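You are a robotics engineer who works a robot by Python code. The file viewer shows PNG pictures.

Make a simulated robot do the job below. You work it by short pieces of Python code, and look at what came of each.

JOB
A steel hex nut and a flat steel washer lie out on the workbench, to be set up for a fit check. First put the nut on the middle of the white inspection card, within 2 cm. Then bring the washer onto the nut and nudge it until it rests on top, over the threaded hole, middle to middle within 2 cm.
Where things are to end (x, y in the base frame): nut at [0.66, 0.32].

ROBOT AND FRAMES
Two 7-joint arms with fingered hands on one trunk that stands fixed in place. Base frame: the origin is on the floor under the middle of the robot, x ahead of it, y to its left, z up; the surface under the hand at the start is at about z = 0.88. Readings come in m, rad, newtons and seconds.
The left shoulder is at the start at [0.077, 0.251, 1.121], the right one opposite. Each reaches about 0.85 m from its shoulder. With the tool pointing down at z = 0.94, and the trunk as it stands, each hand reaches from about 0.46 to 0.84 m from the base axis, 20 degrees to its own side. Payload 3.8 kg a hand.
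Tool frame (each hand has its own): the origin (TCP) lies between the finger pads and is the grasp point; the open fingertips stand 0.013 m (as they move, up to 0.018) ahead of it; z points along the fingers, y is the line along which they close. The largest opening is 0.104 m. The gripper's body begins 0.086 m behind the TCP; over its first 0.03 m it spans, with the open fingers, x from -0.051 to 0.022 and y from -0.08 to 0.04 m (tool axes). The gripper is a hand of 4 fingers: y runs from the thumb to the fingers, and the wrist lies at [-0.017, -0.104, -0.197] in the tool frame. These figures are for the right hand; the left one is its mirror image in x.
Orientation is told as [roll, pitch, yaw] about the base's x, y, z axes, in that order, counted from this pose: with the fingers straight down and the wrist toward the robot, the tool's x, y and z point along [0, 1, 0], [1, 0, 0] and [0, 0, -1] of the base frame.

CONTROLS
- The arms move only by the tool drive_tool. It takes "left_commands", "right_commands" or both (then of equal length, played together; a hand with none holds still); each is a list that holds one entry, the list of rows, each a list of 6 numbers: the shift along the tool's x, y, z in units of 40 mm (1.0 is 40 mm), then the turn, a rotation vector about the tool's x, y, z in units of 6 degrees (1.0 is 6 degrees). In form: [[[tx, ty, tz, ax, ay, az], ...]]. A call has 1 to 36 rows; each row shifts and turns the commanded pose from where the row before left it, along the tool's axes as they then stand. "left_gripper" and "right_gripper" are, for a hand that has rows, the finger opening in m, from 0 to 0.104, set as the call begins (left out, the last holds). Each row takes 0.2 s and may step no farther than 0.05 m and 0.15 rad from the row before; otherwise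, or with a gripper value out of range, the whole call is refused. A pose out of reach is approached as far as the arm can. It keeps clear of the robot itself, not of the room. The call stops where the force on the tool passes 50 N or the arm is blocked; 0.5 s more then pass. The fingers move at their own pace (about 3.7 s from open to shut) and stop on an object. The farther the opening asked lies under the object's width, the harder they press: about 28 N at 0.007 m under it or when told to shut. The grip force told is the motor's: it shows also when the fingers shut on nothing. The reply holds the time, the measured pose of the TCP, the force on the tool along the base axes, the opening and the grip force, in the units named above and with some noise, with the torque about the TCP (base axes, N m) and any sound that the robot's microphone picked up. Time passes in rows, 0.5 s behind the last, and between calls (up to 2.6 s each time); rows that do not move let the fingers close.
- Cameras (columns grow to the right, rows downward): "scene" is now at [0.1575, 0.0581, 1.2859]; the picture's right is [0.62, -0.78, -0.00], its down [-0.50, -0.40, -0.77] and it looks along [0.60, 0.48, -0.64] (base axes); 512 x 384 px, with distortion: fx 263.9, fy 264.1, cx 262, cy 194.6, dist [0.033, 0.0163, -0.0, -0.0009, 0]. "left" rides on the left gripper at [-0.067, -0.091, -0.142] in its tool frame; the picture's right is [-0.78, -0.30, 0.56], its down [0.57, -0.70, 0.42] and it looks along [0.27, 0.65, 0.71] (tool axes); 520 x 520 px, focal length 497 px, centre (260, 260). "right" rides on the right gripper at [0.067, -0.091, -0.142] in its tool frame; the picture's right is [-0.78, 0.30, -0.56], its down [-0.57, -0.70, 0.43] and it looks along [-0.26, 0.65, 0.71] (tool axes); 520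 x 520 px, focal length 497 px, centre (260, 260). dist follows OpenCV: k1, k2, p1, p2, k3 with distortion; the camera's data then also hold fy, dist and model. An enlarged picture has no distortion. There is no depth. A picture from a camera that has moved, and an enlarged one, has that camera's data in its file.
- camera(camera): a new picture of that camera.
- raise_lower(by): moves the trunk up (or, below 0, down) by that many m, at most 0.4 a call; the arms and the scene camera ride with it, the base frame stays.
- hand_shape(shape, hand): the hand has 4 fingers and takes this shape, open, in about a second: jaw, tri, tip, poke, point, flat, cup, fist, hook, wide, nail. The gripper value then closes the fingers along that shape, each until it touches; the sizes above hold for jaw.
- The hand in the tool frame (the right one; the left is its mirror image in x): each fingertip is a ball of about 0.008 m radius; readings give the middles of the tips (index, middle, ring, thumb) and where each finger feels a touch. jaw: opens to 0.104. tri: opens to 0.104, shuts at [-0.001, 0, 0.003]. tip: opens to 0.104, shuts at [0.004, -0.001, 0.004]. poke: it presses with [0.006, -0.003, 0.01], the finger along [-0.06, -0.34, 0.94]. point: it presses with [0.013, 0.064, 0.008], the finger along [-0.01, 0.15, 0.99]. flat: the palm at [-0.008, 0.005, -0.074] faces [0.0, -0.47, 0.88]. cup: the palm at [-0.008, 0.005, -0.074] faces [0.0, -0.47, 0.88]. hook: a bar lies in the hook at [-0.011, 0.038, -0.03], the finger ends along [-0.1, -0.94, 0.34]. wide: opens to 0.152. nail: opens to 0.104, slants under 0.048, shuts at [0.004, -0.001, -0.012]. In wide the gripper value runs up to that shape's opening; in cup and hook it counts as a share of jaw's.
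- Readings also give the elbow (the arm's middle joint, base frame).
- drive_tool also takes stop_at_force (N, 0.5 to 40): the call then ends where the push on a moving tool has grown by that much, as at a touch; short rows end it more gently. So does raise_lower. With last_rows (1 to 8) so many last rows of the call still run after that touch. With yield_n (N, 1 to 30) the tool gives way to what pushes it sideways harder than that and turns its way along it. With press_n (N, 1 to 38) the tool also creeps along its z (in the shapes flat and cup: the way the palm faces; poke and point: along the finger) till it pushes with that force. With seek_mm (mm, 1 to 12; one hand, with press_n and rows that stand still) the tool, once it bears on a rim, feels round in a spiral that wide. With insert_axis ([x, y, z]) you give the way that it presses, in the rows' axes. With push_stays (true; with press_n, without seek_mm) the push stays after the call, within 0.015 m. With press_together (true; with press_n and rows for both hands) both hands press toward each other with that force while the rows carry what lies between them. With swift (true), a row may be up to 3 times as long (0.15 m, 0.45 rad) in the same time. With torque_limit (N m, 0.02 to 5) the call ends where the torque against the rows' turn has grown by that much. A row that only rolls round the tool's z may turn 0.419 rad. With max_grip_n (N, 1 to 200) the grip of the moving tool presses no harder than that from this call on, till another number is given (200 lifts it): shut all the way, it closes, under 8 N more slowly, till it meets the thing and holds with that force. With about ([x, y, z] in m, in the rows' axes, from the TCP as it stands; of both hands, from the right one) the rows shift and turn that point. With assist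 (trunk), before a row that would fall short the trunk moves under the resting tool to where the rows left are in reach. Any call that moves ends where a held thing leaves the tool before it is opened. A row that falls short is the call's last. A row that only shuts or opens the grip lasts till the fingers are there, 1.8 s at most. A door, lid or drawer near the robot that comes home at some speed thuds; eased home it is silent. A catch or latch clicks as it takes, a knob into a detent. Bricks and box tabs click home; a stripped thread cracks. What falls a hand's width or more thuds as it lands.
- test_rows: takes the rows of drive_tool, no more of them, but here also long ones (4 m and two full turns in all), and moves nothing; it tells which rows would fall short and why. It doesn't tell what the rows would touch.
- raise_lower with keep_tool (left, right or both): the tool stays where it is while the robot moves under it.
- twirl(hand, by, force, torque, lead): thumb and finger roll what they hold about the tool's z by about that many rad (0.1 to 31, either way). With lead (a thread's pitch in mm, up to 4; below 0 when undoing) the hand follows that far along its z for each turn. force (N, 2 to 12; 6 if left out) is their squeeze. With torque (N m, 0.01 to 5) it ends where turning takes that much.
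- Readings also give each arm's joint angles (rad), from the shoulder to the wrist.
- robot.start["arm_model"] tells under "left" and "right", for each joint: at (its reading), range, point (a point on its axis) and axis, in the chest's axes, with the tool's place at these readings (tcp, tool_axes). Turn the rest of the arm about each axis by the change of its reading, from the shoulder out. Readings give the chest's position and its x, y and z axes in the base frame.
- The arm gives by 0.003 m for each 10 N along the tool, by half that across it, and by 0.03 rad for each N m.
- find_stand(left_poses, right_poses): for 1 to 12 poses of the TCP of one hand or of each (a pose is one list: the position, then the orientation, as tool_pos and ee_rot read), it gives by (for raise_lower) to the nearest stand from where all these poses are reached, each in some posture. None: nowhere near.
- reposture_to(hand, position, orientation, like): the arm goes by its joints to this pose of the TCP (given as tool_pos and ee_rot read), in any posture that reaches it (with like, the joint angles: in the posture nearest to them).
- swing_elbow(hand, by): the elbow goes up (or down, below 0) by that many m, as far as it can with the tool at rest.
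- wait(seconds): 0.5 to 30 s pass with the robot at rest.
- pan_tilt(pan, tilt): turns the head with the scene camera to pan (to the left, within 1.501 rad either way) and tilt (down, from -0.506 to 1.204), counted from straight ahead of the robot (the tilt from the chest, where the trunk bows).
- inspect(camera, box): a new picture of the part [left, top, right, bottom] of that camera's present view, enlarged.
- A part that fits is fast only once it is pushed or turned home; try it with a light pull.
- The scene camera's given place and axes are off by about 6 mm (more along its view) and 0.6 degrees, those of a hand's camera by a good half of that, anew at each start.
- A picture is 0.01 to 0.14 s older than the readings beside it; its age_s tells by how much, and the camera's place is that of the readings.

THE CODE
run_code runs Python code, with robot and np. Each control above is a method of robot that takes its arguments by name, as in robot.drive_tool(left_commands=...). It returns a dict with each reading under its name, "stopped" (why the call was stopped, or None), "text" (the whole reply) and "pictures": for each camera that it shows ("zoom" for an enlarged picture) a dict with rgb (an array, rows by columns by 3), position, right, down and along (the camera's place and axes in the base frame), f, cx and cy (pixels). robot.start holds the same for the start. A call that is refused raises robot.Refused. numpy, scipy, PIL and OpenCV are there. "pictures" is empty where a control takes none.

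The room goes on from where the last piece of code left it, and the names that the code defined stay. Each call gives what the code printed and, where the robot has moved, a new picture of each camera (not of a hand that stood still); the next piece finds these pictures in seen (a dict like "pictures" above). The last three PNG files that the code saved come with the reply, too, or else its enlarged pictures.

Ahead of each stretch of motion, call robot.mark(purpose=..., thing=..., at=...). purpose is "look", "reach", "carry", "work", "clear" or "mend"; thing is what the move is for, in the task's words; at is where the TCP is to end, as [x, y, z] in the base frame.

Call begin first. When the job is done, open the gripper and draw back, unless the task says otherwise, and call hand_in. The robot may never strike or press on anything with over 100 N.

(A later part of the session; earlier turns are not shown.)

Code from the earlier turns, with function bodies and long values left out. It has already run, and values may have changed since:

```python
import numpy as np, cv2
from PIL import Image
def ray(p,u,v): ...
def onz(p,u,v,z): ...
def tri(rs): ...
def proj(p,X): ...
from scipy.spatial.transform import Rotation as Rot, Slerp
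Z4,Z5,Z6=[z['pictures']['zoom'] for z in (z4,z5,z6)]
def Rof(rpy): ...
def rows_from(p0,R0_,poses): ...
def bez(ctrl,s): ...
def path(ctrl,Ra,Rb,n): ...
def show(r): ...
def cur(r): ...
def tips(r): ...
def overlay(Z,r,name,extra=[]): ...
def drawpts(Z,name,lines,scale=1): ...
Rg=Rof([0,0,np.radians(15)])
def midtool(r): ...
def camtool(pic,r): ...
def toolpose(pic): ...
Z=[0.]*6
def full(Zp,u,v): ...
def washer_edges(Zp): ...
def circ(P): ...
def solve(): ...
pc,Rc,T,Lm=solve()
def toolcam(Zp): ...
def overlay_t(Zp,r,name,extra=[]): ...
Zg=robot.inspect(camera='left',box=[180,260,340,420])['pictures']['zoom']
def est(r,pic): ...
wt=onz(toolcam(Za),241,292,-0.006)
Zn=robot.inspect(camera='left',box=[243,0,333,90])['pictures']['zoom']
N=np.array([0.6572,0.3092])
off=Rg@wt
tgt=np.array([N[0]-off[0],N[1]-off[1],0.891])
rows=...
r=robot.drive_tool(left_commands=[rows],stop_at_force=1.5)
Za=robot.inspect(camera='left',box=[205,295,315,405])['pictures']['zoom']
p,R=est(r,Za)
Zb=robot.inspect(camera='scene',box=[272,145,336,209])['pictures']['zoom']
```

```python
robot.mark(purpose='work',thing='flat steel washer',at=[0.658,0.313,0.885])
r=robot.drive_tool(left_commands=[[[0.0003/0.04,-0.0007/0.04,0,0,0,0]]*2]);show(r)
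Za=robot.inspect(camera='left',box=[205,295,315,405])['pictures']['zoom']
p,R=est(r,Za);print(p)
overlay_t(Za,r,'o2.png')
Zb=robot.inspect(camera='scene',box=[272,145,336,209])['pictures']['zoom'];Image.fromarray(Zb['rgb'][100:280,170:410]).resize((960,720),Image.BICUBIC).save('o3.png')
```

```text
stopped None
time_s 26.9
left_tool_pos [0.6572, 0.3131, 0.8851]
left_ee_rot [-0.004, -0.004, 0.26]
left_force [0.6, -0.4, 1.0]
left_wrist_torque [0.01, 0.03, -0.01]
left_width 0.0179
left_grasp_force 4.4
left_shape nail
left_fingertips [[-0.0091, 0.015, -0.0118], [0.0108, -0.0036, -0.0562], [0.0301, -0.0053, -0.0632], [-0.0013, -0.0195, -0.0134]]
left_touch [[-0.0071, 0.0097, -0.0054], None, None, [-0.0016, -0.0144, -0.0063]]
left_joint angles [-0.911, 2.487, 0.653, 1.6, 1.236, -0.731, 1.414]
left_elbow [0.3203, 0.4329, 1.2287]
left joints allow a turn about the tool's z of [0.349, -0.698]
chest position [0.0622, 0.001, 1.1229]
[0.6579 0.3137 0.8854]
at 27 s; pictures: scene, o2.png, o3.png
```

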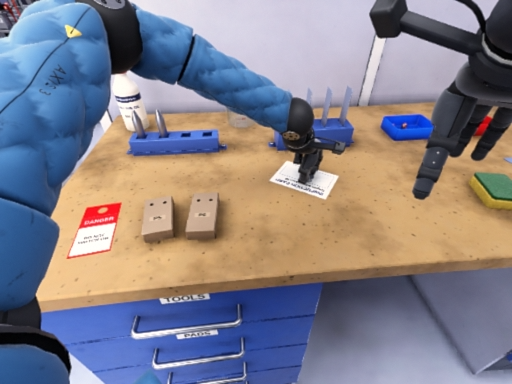

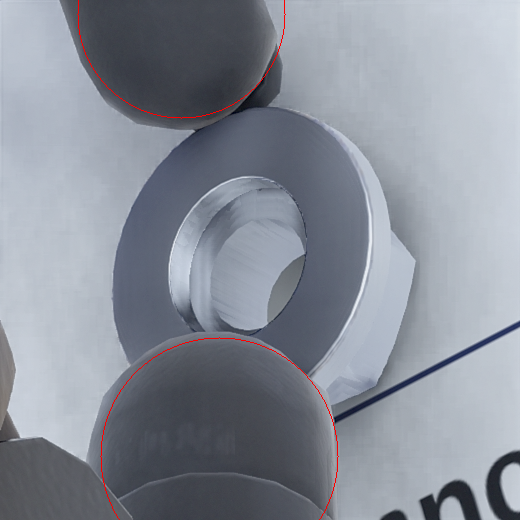

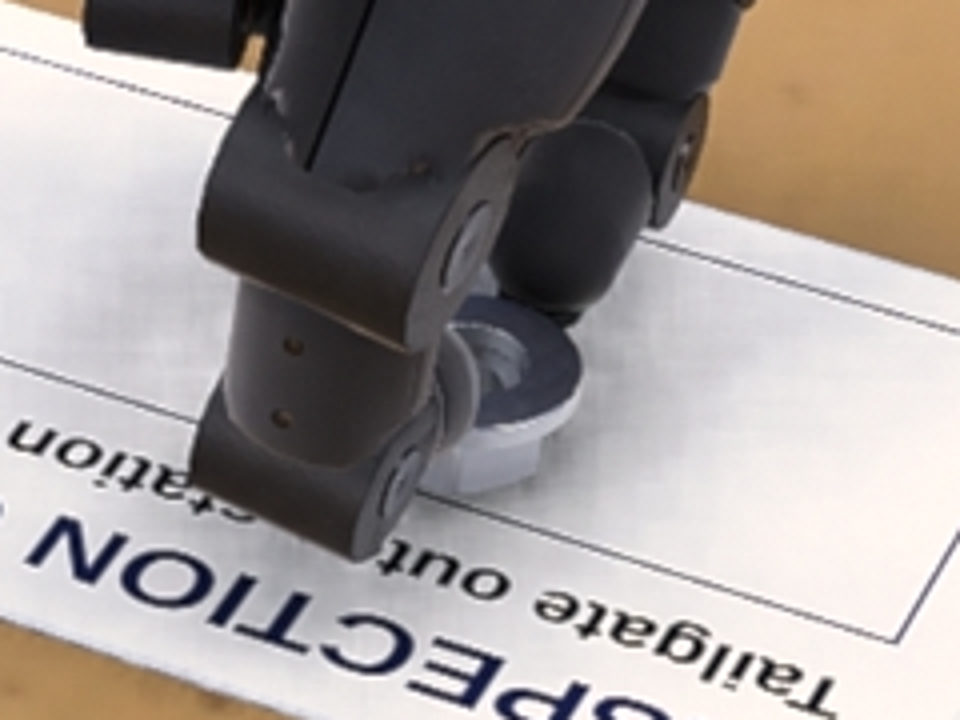

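```python
robot.mark(purpose='clear',thing='flat steel washer',at=[0.57,0.37,1.04])
r=robot.drive_tool(left_commands=[[Z]*2],left_gripper=0.037);show(r)
Za=robot.inspect(camera='left',box=[180,260,340,420])['pictures']['zoom']
overlay_t(Za,r,'o2.png')
```

```text
stopped None
time_s 28.3
left_tool_pos [0.6571, 0.3133, 0.8846]
left_ee_rot [-0.004, -0.002, 0.26]
left_force [0.4, -0.2, -0.1]
left_mean force [0.12, -0.08, 0.05]
left_wrist_torque [-0.01, 0.01, 0.02]
left_width 0.0365
left_grasp_force 0.1
left_shape nail
left_fingertips [[-0.009, 0.0258, -0.0125], [0.0106, -0.0043, -0.0462], [0.03, -0.0076, -0.0536], [-0.0017, -0.0266, -0.0135]]
left_joint angles [-0.911, 2.487, 0.653, 1.599, 1.237, -0.731, 1.414]
left_elbow [0.3203, 0.4329, 1.2287]
left joints allow a turn about the tool's z of [0.349, -0.698]
chest position [0.0622, 0.001, 1.1229]
at 28 s; pictures: scene, left, o2.png
```

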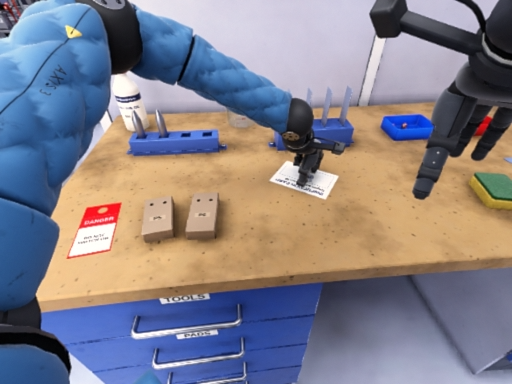

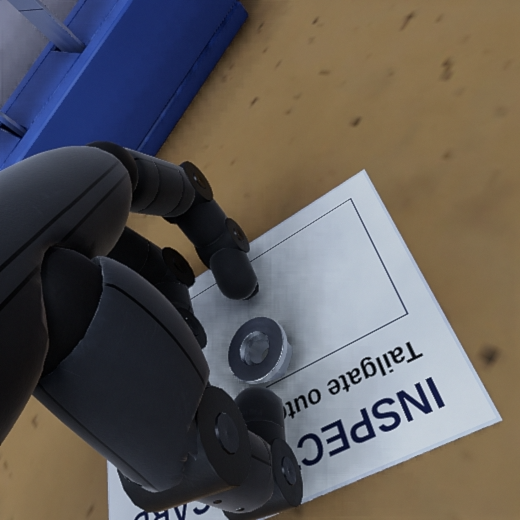

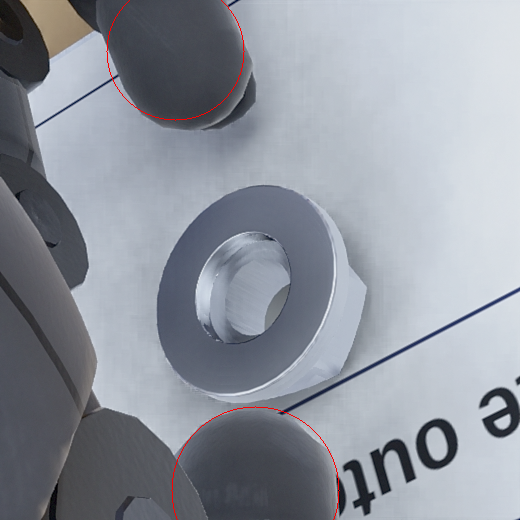

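```python
p,R=est(r,Za)
D=np.array([[0,0,0.010],[0,0,0.030],[-0.003,0.002,0.057],[-0.013,0.008,0.085],[-0.029,0.018,0.110],[-0.048,0.030,0.129],[-0.065,0.041,0.142],[-0.078,0.050,0.150],[-0.085,0.055,0.154],[-0.087,0.057,0.155]])
r=robot.drive_tool(left_commands=[rows_from(p,R,[(p+d,R) for d in D])],left_gripper=0.1);show(r)
Zc=robot.inspect(camera='scene',box=[272,145,336,209])['pictures']['zoom'];Image.fromarray(Zc['rgb']).resize((1024,768),Image.BICUBIC).save('o1.png')
Lf=robot.camera(camera='left')['pictures']['left'];u,v=proj(Lf,[0.659,0.312,0.889]);print(u,v)
u=int(np.clip(u,45,475));v=int(np.clip(v,45,475))
Zf=robot.inspect(camera='left',box=[u-45,v-45,u+45,v+45])['pictures']['zoom'];Image.fromarray(Zf['rgb']).save('o2.png')
Zk=robot.inspect(camera='scene',box=[130,160,290,280])['pictures']['zoom'];Image.fromarray(np.hstack([Z4['rgb'],Zk['rgb']])).save('o3.png')
```

```text
stopped None
time_s 30.8
left_tool_pos [0.5694, 0.3683, 1.0383]
left_ee_rot [-0.004, -0.004, 0.26]
left_force [-0.1, 0.7, 1.2]
left_wrist_torque [-0.03, -0.01, 0.0]
left_width 0.1008
left_grasp_force 0.1
left_shape nail
left_fingertips [[-0.0122, 0.0566, 0.004], [0.0106, -0.0043, -0.0462], [0.03, -0.0076, -0.0536], [0.0001, -0.0579, 0.0015]]
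left_joint angles [-0.449, 2.149, 0.688, 1.88, 1.447, -1.065, 1.084]
left_elbow [0.2041, 0.5105, 1.2677]
left joints allow a turn about the tool's z of [2.443, -1.571]
chest position [0.0618, 0.0014, 1.1228]
458.58937444439454 269.58325593365504
at 31 s; pictures: scene, left, o1.png, o2.png, o3.png
```

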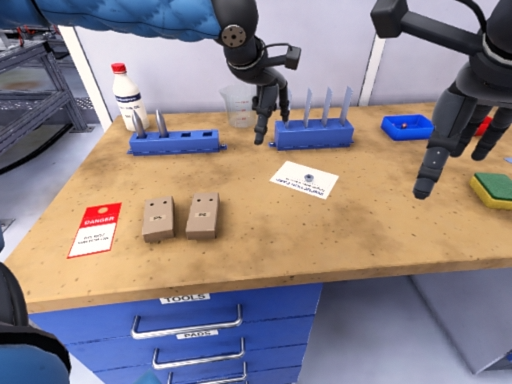

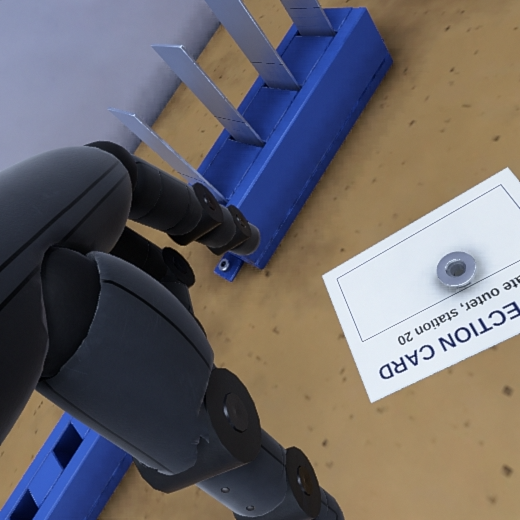

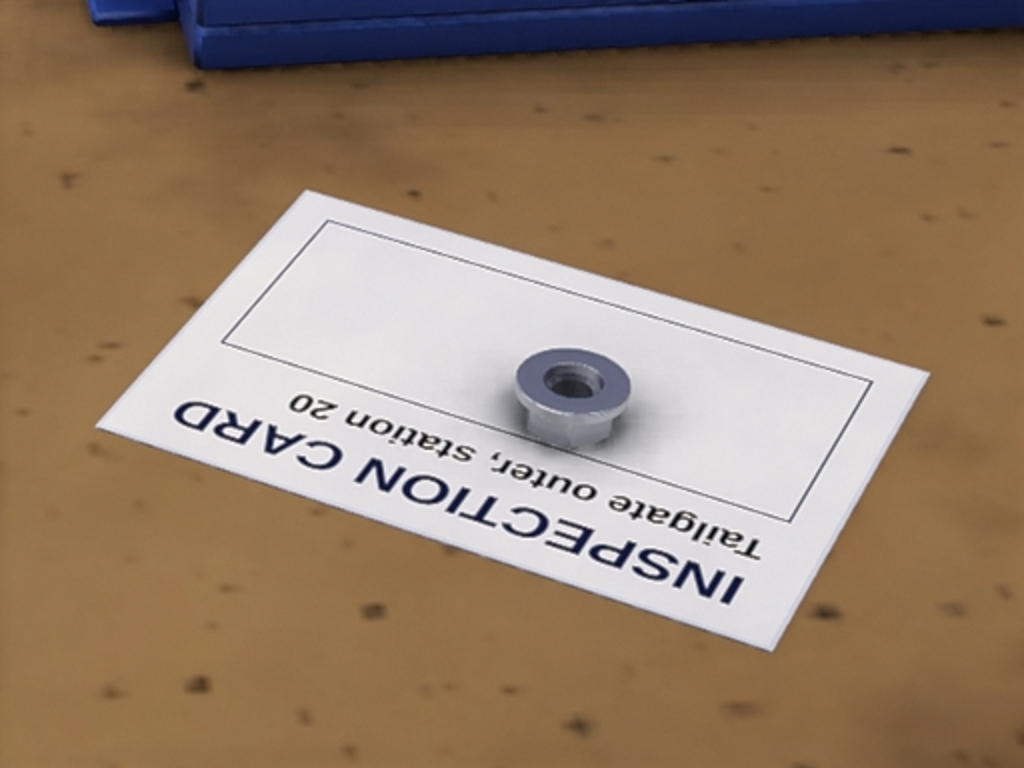

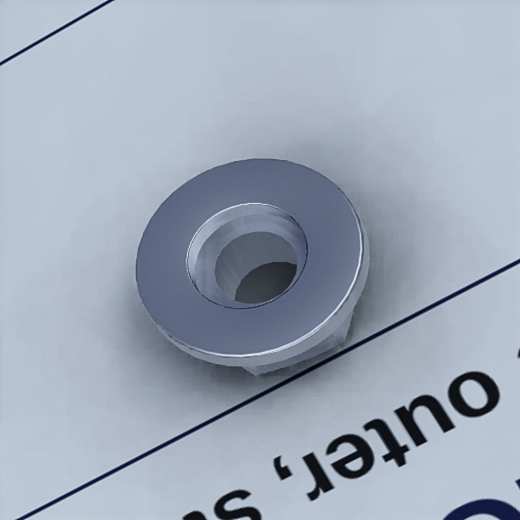

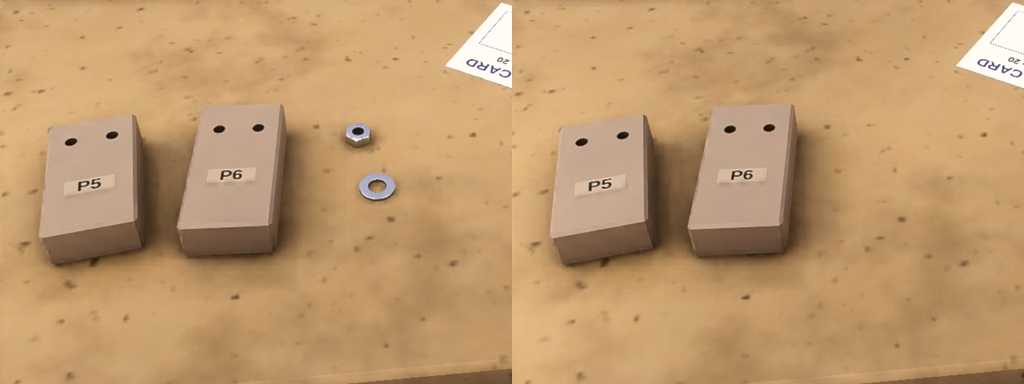

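```python
cc=np.mean([onz(Zc,a/2,b/2,0.8793) for a,b in [(306,190),(930,373),(773,651),(96,427)]],0)
ws=onz(Zc,573.5/2,379/2,0.8905);print('scene: stack-card',(ws-cc)[:2])
c2=(onz(Lf,508,167,0.8793)+onz(Lf,371,403,0.8793))/2
wl=onz(Zf,247,256,0.8905);nl=onz(Zf,259,269,0.8877);print('hand: card',c2,'nut',nl,'nut-card',np.linalg.norm((nl-c2)[:2]),'nut-goal',np.linalg.norm(nl[:2]-[0.66,0.32]),'washer-nut',np.linalg.norm((wl-nl)[:2]))
print('fit: nut-goal',np.linalg.norm(Lm['n2'][:2]-[0.66,0.32]))
```

```text
scene: stack-card [-0.0002 -0.0125]
hand: card [0.6602 0.3256 0.8793] nut [0.6593 0.3127 0.8877] nut-card 0.012855331261312915 nut-goal 0.007291396337156713 washer-nut 0.0006035943723461541
fit: nut-goal 0.01119740504154801
at 31 s; pictures: none, as the robot has not moved
```

Request:
hand_in()

```text
Handed in.
```

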